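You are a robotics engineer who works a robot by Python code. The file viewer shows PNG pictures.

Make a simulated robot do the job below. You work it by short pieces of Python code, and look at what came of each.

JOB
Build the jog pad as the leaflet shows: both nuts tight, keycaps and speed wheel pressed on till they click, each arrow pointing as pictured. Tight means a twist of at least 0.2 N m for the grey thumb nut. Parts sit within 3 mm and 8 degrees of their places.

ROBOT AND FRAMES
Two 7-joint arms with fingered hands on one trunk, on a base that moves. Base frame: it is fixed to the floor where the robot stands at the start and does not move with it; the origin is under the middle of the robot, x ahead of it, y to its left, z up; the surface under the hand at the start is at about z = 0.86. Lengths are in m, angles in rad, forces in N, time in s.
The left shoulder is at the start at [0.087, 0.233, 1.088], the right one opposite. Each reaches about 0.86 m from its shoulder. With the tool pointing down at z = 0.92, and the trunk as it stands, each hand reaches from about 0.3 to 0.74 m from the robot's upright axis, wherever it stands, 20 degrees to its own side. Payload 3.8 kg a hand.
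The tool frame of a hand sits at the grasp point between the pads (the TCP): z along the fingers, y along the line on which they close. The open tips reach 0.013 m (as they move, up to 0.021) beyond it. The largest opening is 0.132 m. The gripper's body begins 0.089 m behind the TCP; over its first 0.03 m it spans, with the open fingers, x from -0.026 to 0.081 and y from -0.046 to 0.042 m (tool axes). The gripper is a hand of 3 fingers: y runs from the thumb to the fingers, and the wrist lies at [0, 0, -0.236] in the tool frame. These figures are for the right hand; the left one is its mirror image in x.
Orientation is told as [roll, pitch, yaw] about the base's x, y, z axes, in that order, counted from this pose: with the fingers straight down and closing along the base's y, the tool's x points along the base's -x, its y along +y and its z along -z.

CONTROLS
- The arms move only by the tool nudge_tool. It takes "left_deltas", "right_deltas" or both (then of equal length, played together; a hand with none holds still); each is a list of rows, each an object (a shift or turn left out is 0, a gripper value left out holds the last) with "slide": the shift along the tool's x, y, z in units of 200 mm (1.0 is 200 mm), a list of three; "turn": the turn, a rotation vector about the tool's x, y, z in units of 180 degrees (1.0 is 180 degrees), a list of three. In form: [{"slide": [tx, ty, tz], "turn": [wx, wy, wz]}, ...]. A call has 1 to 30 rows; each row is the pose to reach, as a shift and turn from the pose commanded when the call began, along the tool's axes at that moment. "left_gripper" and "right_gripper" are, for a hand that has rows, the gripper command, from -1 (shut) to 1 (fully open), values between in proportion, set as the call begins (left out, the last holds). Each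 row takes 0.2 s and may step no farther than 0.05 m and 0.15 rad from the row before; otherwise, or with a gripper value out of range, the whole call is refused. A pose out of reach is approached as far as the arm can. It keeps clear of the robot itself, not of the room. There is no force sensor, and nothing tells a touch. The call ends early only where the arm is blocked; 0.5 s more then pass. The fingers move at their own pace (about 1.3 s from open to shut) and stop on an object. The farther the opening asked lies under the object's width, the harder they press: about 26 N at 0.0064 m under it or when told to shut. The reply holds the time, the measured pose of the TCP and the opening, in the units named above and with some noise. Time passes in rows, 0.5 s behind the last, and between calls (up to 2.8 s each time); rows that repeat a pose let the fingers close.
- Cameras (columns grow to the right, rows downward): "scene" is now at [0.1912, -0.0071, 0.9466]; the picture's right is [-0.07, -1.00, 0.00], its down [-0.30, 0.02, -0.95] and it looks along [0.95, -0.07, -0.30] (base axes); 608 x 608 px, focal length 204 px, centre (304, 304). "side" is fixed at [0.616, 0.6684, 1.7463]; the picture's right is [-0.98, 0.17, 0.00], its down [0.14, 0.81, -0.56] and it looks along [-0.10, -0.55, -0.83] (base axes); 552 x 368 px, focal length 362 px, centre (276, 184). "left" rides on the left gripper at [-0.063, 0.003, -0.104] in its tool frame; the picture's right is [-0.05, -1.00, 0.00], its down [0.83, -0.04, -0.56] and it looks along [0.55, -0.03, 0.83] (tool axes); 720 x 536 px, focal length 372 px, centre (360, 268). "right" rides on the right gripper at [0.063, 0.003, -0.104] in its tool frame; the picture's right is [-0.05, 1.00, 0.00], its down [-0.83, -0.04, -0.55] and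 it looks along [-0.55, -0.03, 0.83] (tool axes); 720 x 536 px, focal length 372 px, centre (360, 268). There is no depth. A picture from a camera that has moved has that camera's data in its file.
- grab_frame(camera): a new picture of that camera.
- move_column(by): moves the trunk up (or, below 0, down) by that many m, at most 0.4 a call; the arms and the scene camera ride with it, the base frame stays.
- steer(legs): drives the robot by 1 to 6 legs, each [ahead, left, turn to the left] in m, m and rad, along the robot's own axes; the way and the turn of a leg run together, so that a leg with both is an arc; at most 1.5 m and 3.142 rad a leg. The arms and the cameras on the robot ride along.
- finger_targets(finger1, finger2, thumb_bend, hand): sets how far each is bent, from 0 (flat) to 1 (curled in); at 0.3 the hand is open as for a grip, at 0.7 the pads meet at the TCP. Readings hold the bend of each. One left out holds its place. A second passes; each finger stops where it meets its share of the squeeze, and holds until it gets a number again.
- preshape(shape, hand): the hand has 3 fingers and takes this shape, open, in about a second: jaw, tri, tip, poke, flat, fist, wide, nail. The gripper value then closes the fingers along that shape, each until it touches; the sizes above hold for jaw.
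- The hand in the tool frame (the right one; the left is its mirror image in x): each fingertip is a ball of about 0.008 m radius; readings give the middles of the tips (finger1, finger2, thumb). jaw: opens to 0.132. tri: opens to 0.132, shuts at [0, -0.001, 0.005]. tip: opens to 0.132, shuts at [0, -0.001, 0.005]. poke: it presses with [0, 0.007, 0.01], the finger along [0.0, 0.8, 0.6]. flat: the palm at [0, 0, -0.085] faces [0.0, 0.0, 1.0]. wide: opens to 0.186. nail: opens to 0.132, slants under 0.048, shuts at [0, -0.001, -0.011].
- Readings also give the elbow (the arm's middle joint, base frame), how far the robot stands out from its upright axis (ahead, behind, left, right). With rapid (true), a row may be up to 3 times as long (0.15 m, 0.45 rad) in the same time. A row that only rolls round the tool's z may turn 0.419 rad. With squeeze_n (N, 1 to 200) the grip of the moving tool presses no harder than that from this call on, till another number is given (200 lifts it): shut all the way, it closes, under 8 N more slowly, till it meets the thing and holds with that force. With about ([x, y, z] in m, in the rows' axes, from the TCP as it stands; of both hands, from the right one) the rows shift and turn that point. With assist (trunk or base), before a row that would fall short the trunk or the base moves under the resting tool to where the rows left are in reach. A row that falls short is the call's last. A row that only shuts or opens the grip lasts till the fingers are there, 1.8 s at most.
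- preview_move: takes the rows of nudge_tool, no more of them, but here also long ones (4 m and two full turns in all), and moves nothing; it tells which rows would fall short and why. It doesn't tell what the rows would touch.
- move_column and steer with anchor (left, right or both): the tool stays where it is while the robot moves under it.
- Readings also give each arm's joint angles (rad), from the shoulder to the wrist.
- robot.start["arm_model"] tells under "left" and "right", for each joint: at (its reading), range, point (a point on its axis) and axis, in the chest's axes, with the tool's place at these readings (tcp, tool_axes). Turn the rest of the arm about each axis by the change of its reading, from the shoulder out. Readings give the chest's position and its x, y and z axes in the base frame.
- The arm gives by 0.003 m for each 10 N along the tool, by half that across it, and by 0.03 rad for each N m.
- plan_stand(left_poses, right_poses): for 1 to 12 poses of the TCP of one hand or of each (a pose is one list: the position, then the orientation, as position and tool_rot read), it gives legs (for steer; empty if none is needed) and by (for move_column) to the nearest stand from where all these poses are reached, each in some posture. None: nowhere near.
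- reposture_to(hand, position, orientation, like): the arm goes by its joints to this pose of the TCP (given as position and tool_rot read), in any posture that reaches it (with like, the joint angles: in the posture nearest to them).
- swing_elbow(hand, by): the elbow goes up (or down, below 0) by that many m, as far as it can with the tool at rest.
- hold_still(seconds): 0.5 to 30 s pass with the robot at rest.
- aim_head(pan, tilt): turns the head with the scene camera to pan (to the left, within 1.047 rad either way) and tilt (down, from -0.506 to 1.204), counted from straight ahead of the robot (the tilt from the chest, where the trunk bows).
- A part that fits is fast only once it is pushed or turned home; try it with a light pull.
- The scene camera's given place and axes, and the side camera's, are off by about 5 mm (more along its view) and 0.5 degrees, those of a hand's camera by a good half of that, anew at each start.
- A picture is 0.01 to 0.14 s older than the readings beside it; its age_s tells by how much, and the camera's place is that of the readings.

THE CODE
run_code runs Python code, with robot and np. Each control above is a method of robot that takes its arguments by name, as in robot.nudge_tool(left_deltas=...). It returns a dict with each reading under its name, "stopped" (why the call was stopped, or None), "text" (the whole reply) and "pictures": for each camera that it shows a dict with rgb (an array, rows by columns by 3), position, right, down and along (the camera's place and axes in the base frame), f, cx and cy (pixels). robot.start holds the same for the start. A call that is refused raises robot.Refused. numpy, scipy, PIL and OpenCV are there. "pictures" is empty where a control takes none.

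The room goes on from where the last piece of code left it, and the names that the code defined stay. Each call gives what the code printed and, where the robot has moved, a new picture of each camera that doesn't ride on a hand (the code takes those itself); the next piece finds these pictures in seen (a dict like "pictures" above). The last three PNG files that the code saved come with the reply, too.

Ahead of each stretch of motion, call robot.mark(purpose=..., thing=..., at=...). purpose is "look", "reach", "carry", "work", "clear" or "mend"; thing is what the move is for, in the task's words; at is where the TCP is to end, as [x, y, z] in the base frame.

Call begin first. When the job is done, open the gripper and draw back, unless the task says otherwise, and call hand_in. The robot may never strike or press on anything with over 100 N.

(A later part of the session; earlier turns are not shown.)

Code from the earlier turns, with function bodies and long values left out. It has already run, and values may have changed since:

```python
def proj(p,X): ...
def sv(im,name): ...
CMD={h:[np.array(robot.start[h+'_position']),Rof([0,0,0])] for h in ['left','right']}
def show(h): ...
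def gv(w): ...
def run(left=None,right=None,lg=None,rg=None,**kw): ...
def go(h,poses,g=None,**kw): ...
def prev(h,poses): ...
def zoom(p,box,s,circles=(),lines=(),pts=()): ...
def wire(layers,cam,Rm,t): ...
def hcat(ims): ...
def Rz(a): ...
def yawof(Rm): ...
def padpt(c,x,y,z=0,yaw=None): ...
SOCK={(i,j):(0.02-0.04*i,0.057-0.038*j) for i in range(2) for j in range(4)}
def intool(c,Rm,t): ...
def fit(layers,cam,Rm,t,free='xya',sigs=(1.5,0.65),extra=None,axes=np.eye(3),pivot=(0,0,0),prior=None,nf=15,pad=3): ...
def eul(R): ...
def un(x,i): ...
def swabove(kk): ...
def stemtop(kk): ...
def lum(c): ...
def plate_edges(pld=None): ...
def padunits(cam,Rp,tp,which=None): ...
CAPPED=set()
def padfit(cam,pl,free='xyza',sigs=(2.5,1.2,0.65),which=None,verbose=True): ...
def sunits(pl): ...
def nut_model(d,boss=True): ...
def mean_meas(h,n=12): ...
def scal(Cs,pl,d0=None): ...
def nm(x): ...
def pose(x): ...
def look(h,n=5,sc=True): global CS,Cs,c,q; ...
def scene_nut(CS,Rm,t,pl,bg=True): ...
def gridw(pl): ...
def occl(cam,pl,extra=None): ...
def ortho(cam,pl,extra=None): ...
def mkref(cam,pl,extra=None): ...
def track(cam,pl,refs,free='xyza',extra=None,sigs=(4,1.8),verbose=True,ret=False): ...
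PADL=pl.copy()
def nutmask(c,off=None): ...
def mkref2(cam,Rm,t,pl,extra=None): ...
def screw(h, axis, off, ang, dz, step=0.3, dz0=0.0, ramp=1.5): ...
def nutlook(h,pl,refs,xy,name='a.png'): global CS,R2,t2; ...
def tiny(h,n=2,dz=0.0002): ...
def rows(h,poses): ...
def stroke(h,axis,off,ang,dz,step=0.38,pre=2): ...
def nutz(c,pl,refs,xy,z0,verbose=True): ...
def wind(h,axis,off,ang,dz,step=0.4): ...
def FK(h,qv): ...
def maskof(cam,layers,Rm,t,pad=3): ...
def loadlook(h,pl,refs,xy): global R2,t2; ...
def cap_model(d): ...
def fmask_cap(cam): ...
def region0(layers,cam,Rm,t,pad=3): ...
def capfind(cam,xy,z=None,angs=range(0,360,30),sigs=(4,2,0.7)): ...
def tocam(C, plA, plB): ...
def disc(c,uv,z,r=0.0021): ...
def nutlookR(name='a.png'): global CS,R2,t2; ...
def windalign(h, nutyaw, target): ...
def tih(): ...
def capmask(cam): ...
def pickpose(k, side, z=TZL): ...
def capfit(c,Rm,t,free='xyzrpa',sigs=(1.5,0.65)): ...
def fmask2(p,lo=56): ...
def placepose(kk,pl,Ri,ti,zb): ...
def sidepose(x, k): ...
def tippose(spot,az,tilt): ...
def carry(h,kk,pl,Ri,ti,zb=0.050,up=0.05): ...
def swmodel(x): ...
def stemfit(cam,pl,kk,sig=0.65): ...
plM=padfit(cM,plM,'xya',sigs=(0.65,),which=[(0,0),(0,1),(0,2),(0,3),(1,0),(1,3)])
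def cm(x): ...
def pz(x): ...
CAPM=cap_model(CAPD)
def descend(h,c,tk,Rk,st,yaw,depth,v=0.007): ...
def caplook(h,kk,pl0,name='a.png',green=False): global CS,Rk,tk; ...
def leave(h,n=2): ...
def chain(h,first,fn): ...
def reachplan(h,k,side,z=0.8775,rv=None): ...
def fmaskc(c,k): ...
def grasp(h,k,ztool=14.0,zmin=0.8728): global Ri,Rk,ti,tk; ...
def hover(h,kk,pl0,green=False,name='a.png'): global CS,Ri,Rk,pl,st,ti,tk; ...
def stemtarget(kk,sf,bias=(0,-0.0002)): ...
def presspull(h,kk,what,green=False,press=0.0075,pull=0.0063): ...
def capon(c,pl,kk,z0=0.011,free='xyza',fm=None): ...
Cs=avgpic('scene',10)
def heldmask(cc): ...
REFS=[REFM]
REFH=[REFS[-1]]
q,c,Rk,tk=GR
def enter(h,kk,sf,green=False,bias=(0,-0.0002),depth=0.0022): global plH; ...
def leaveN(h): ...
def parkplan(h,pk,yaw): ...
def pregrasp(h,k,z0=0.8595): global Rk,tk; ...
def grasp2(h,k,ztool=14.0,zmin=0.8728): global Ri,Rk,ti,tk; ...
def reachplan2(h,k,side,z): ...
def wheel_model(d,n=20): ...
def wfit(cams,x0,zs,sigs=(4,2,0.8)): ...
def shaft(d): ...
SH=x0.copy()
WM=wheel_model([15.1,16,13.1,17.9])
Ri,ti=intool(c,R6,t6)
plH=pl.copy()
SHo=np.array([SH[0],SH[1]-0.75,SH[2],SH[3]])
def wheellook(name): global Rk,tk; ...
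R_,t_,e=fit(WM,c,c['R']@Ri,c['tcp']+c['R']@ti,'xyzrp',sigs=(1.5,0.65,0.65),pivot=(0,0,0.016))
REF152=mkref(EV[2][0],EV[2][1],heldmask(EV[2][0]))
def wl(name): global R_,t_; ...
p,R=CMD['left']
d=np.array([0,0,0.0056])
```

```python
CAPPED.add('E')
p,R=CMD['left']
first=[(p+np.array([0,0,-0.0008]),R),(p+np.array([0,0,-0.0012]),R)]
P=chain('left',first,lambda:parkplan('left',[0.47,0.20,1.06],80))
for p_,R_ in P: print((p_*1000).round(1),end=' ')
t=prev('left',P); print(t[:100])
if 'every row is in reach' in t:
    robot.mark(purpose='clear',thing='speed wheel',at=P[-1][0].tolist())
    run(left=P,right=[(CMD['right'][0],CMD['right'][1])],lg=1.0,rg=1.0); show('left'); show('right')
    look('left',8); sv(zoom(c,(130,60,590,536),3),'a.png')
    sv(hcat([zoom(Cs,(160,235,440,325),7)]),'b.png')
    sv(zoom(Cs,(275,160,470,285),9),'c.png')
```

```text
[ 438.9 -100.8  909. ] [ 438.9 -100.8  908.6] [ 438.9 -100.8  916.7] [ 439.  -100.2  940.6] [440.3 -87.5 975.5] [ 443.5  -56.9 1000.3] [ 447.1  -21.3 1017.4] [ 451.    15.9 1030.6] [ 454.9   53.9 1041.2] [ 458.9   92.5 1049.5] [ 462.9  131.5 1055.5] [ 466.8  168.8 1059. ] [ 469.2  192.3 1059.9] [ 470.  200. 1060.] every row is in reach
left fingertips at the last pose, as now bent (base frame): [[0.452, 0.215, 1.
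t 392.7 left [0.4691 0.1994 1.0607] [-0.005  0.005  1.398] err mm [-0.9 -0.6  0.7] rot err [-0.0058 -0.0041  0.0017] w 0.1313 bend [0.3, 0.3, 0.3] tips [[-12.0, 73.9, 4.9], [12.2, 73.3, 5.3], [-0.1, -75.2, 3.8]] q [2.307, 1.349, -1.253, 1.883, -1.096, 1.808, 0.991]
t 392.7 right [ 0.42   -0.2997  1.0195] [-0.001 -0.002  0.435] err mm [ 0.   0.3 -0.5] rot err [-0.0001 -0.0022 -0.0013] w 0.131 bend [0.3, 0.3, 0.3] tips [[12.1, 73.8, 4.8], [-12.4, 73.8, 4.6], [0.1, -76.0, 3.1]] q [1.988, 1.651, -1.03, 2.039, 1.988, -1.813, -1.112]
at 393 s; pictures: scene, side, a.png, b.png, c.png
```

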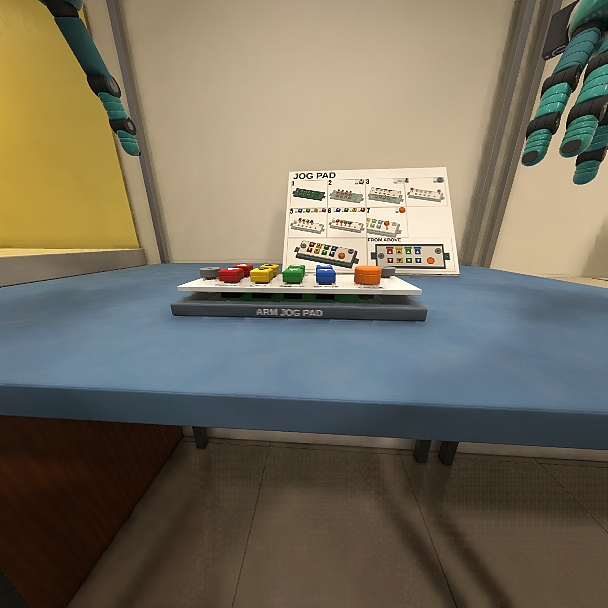

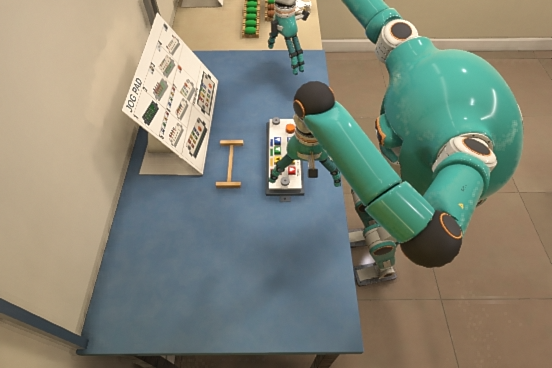

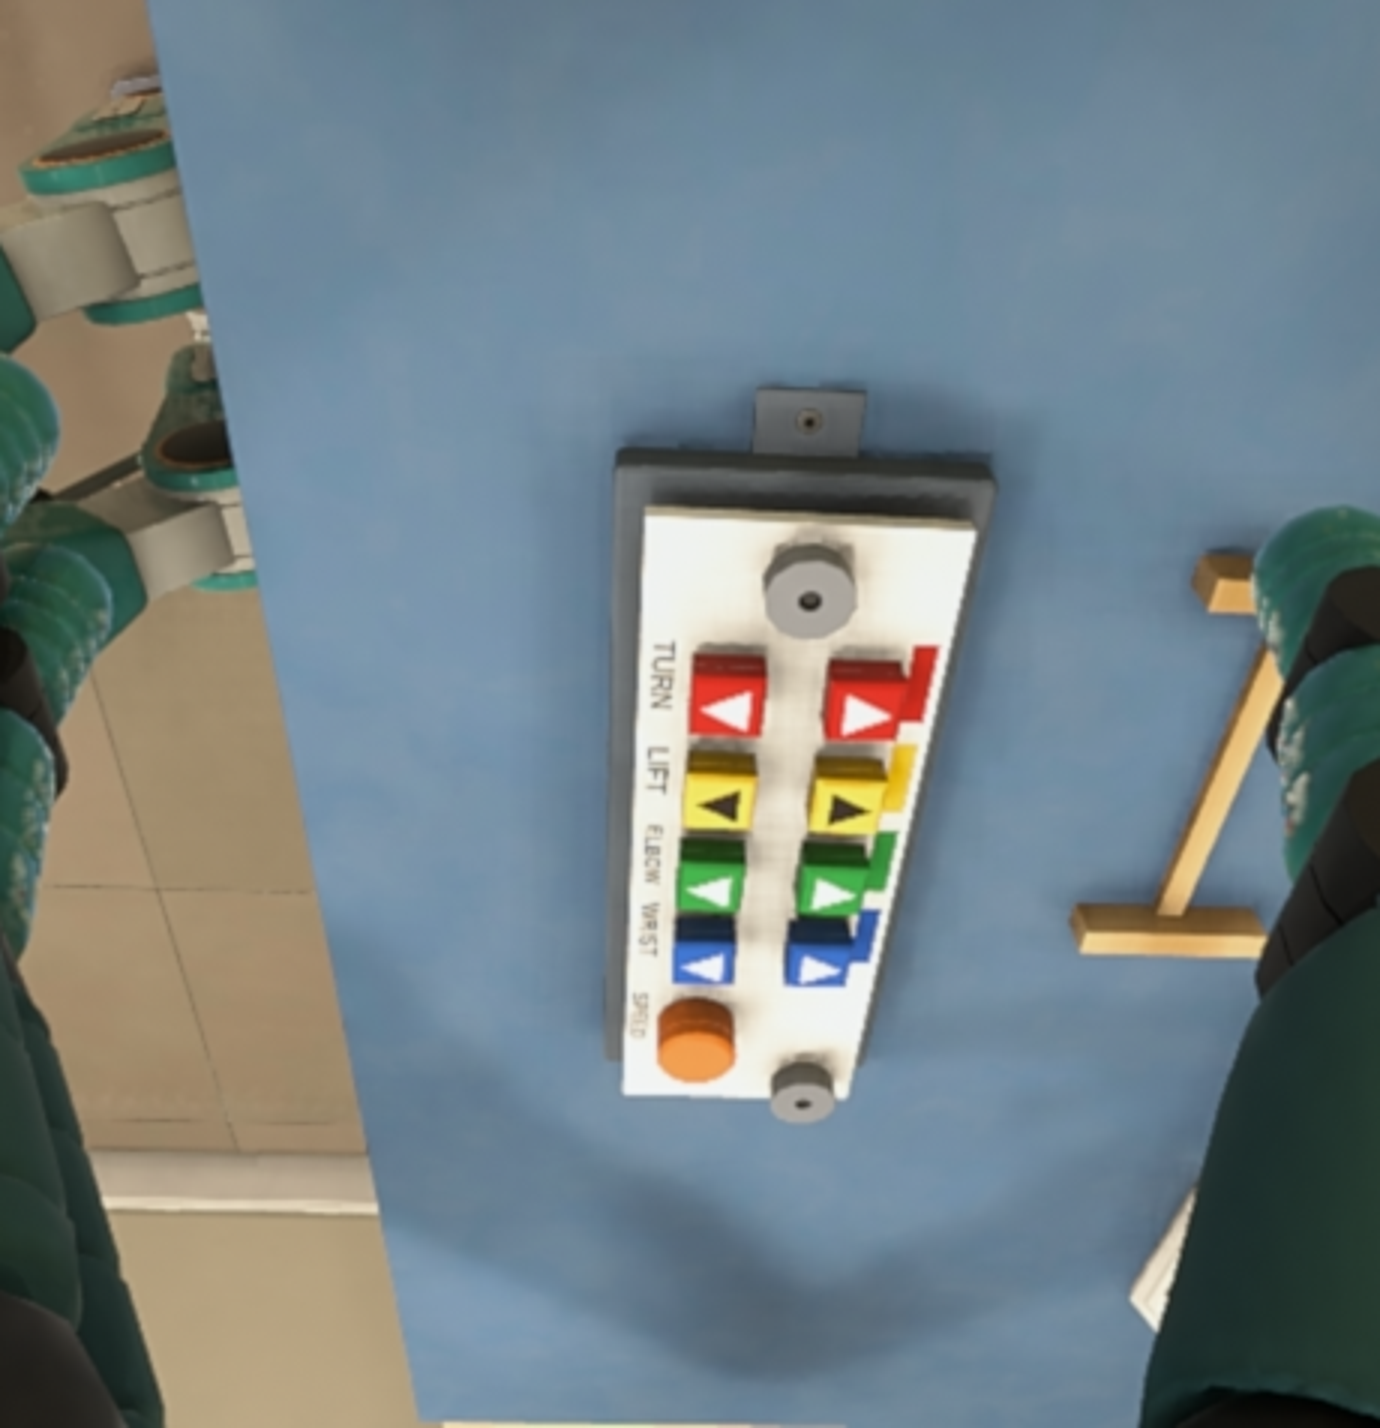

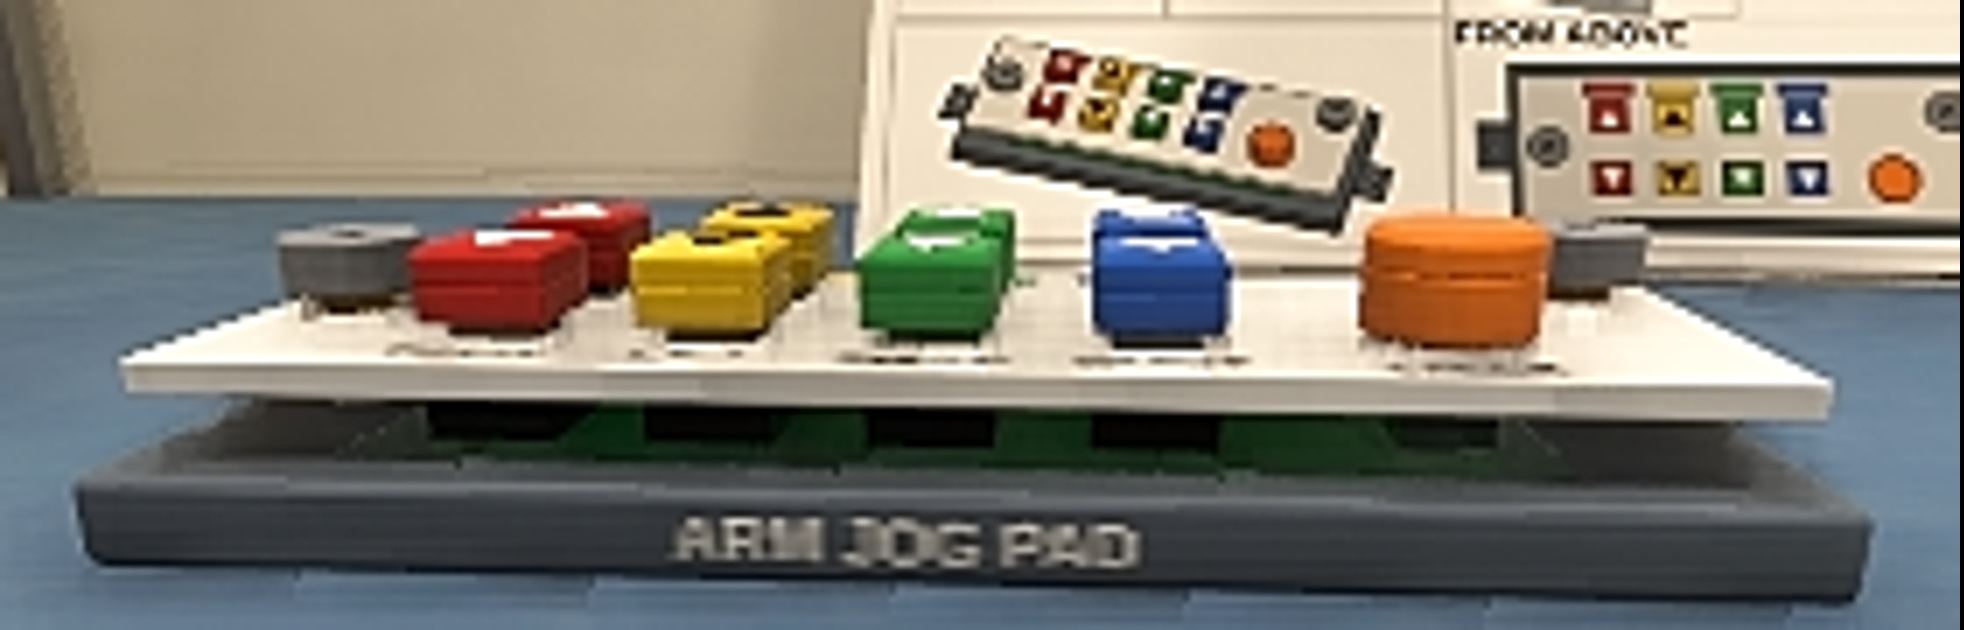

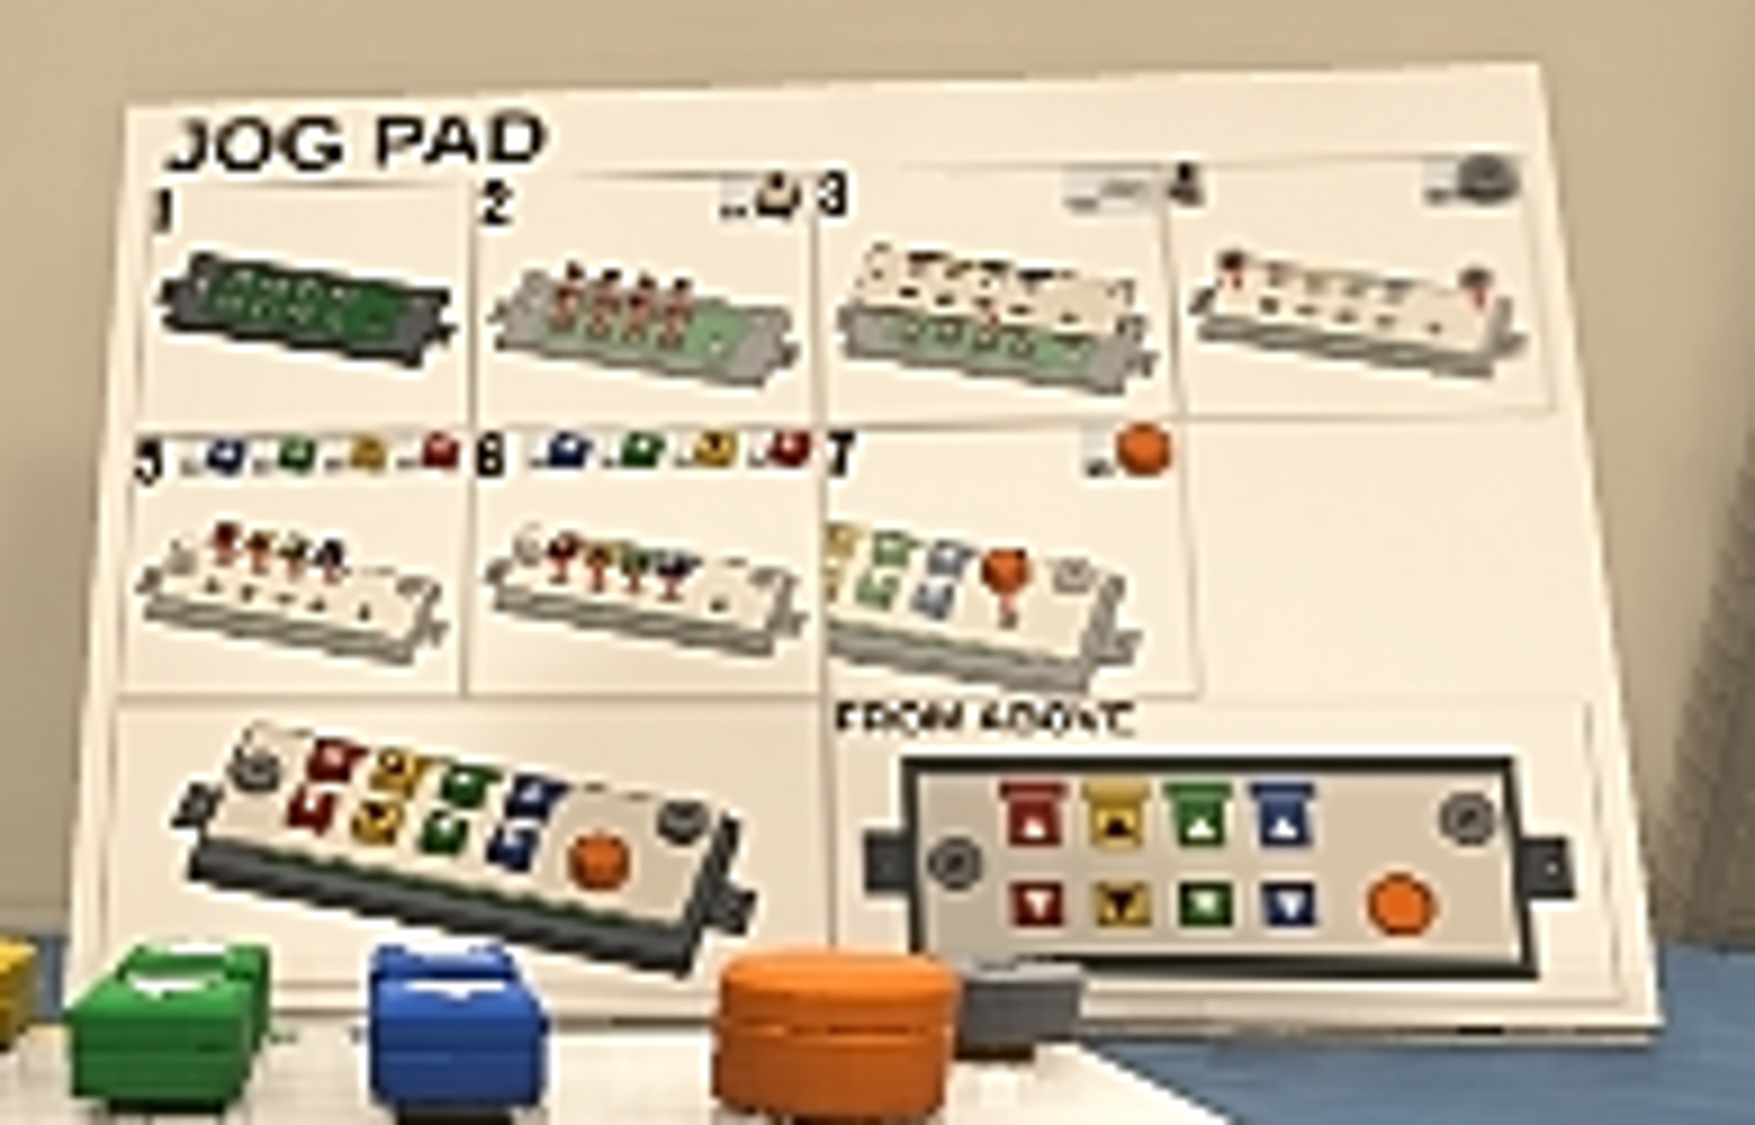

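```python
c['fm']=np.zeros(c['rgb'].shape[:2],bool)
plF=track(c,plM,REFS[::-1]+[REF152],sigs=(6,3,1.8))
for kk in sorted(SOCK):
    R0_=Rz(plF[3]+(np.pi if kk[0] else 0)); t0=padpt(plF[:3],*SOCK[kk],0.0105,plF[3])
    Rr,tt,e=fit(CAPM,c,R0_,t0,'xya',sigs=(2,1,0.65))
    print(kk,'off mm',(Rz(plF[3]).T@(tt-t0)*1000).round(1)[:2],'turn deg',round(yawof(R0_.T@Rr),1))
t0=padpt(plF[:3],SH[0]*1e-3,SH[1]*1e-3,0.0097,plF[3]); Rr,tt,e=fit(WM,c,np.eye(3),t0,'xy',sigs=(2,1,0.65)); print('wheel',((tt-t0)*1000).round(1))
C2=scal(Cs,PADL); L=[]
for kk in SOCK: L+=wire(CAPM,C2,Rz(PADL[3]+(np.pi if kk[0] else 0)),padpt(PADL[:3]+[0,0.001,0],*SOCK[kk],0.011,PADL[3]))
sv(zoom(C2,(195,255,400,300),9,lines=L),'a.png')
```

```text
track [ 477.78    0.43  883.24 -172.47] [0. 0.] 86 0.19
(0, 0) off mm [ 0.7 -0.5] turn deg 0.8
(0, 1) off mm [ 0.8 -0.5] turn deg -1.3
(0, 2) off mm [ 0.8 -0.1] turn deg -2.2
(0, 3) off mm [0.4 0.7] turn deg 0.7
(1, 0) off mm [-0.3 -0.5] turn deg -0.4
(1, 1) off mm [ 0.1 -0.2] turn deg -1.2
(1, 2) off mm [-0.5 -0.1] turn deg -1.8
(1, 3) off mm [-0.4  0.1] turn deg -0.6
wheel [0.8 0.7 0. ]
scene [ 5.3  1.8 -3.6 -1.8  6.3 -8.5] 27.6
at 393 s; pictures: a.png
```

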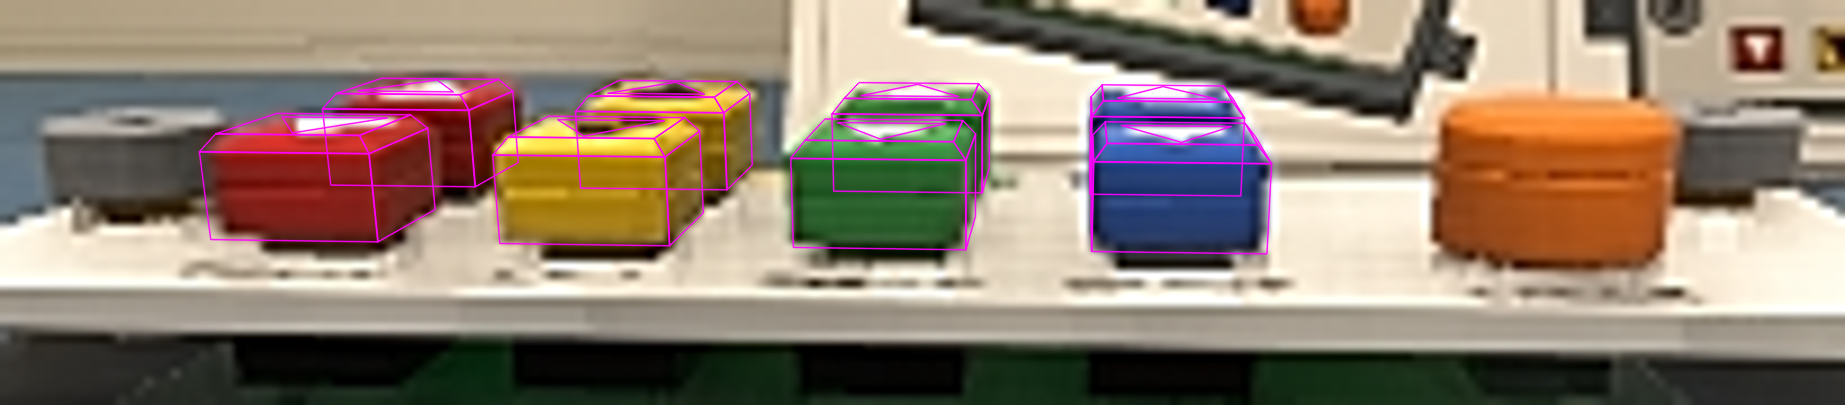

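Request:
hand_in()

```text
Handed in.
```

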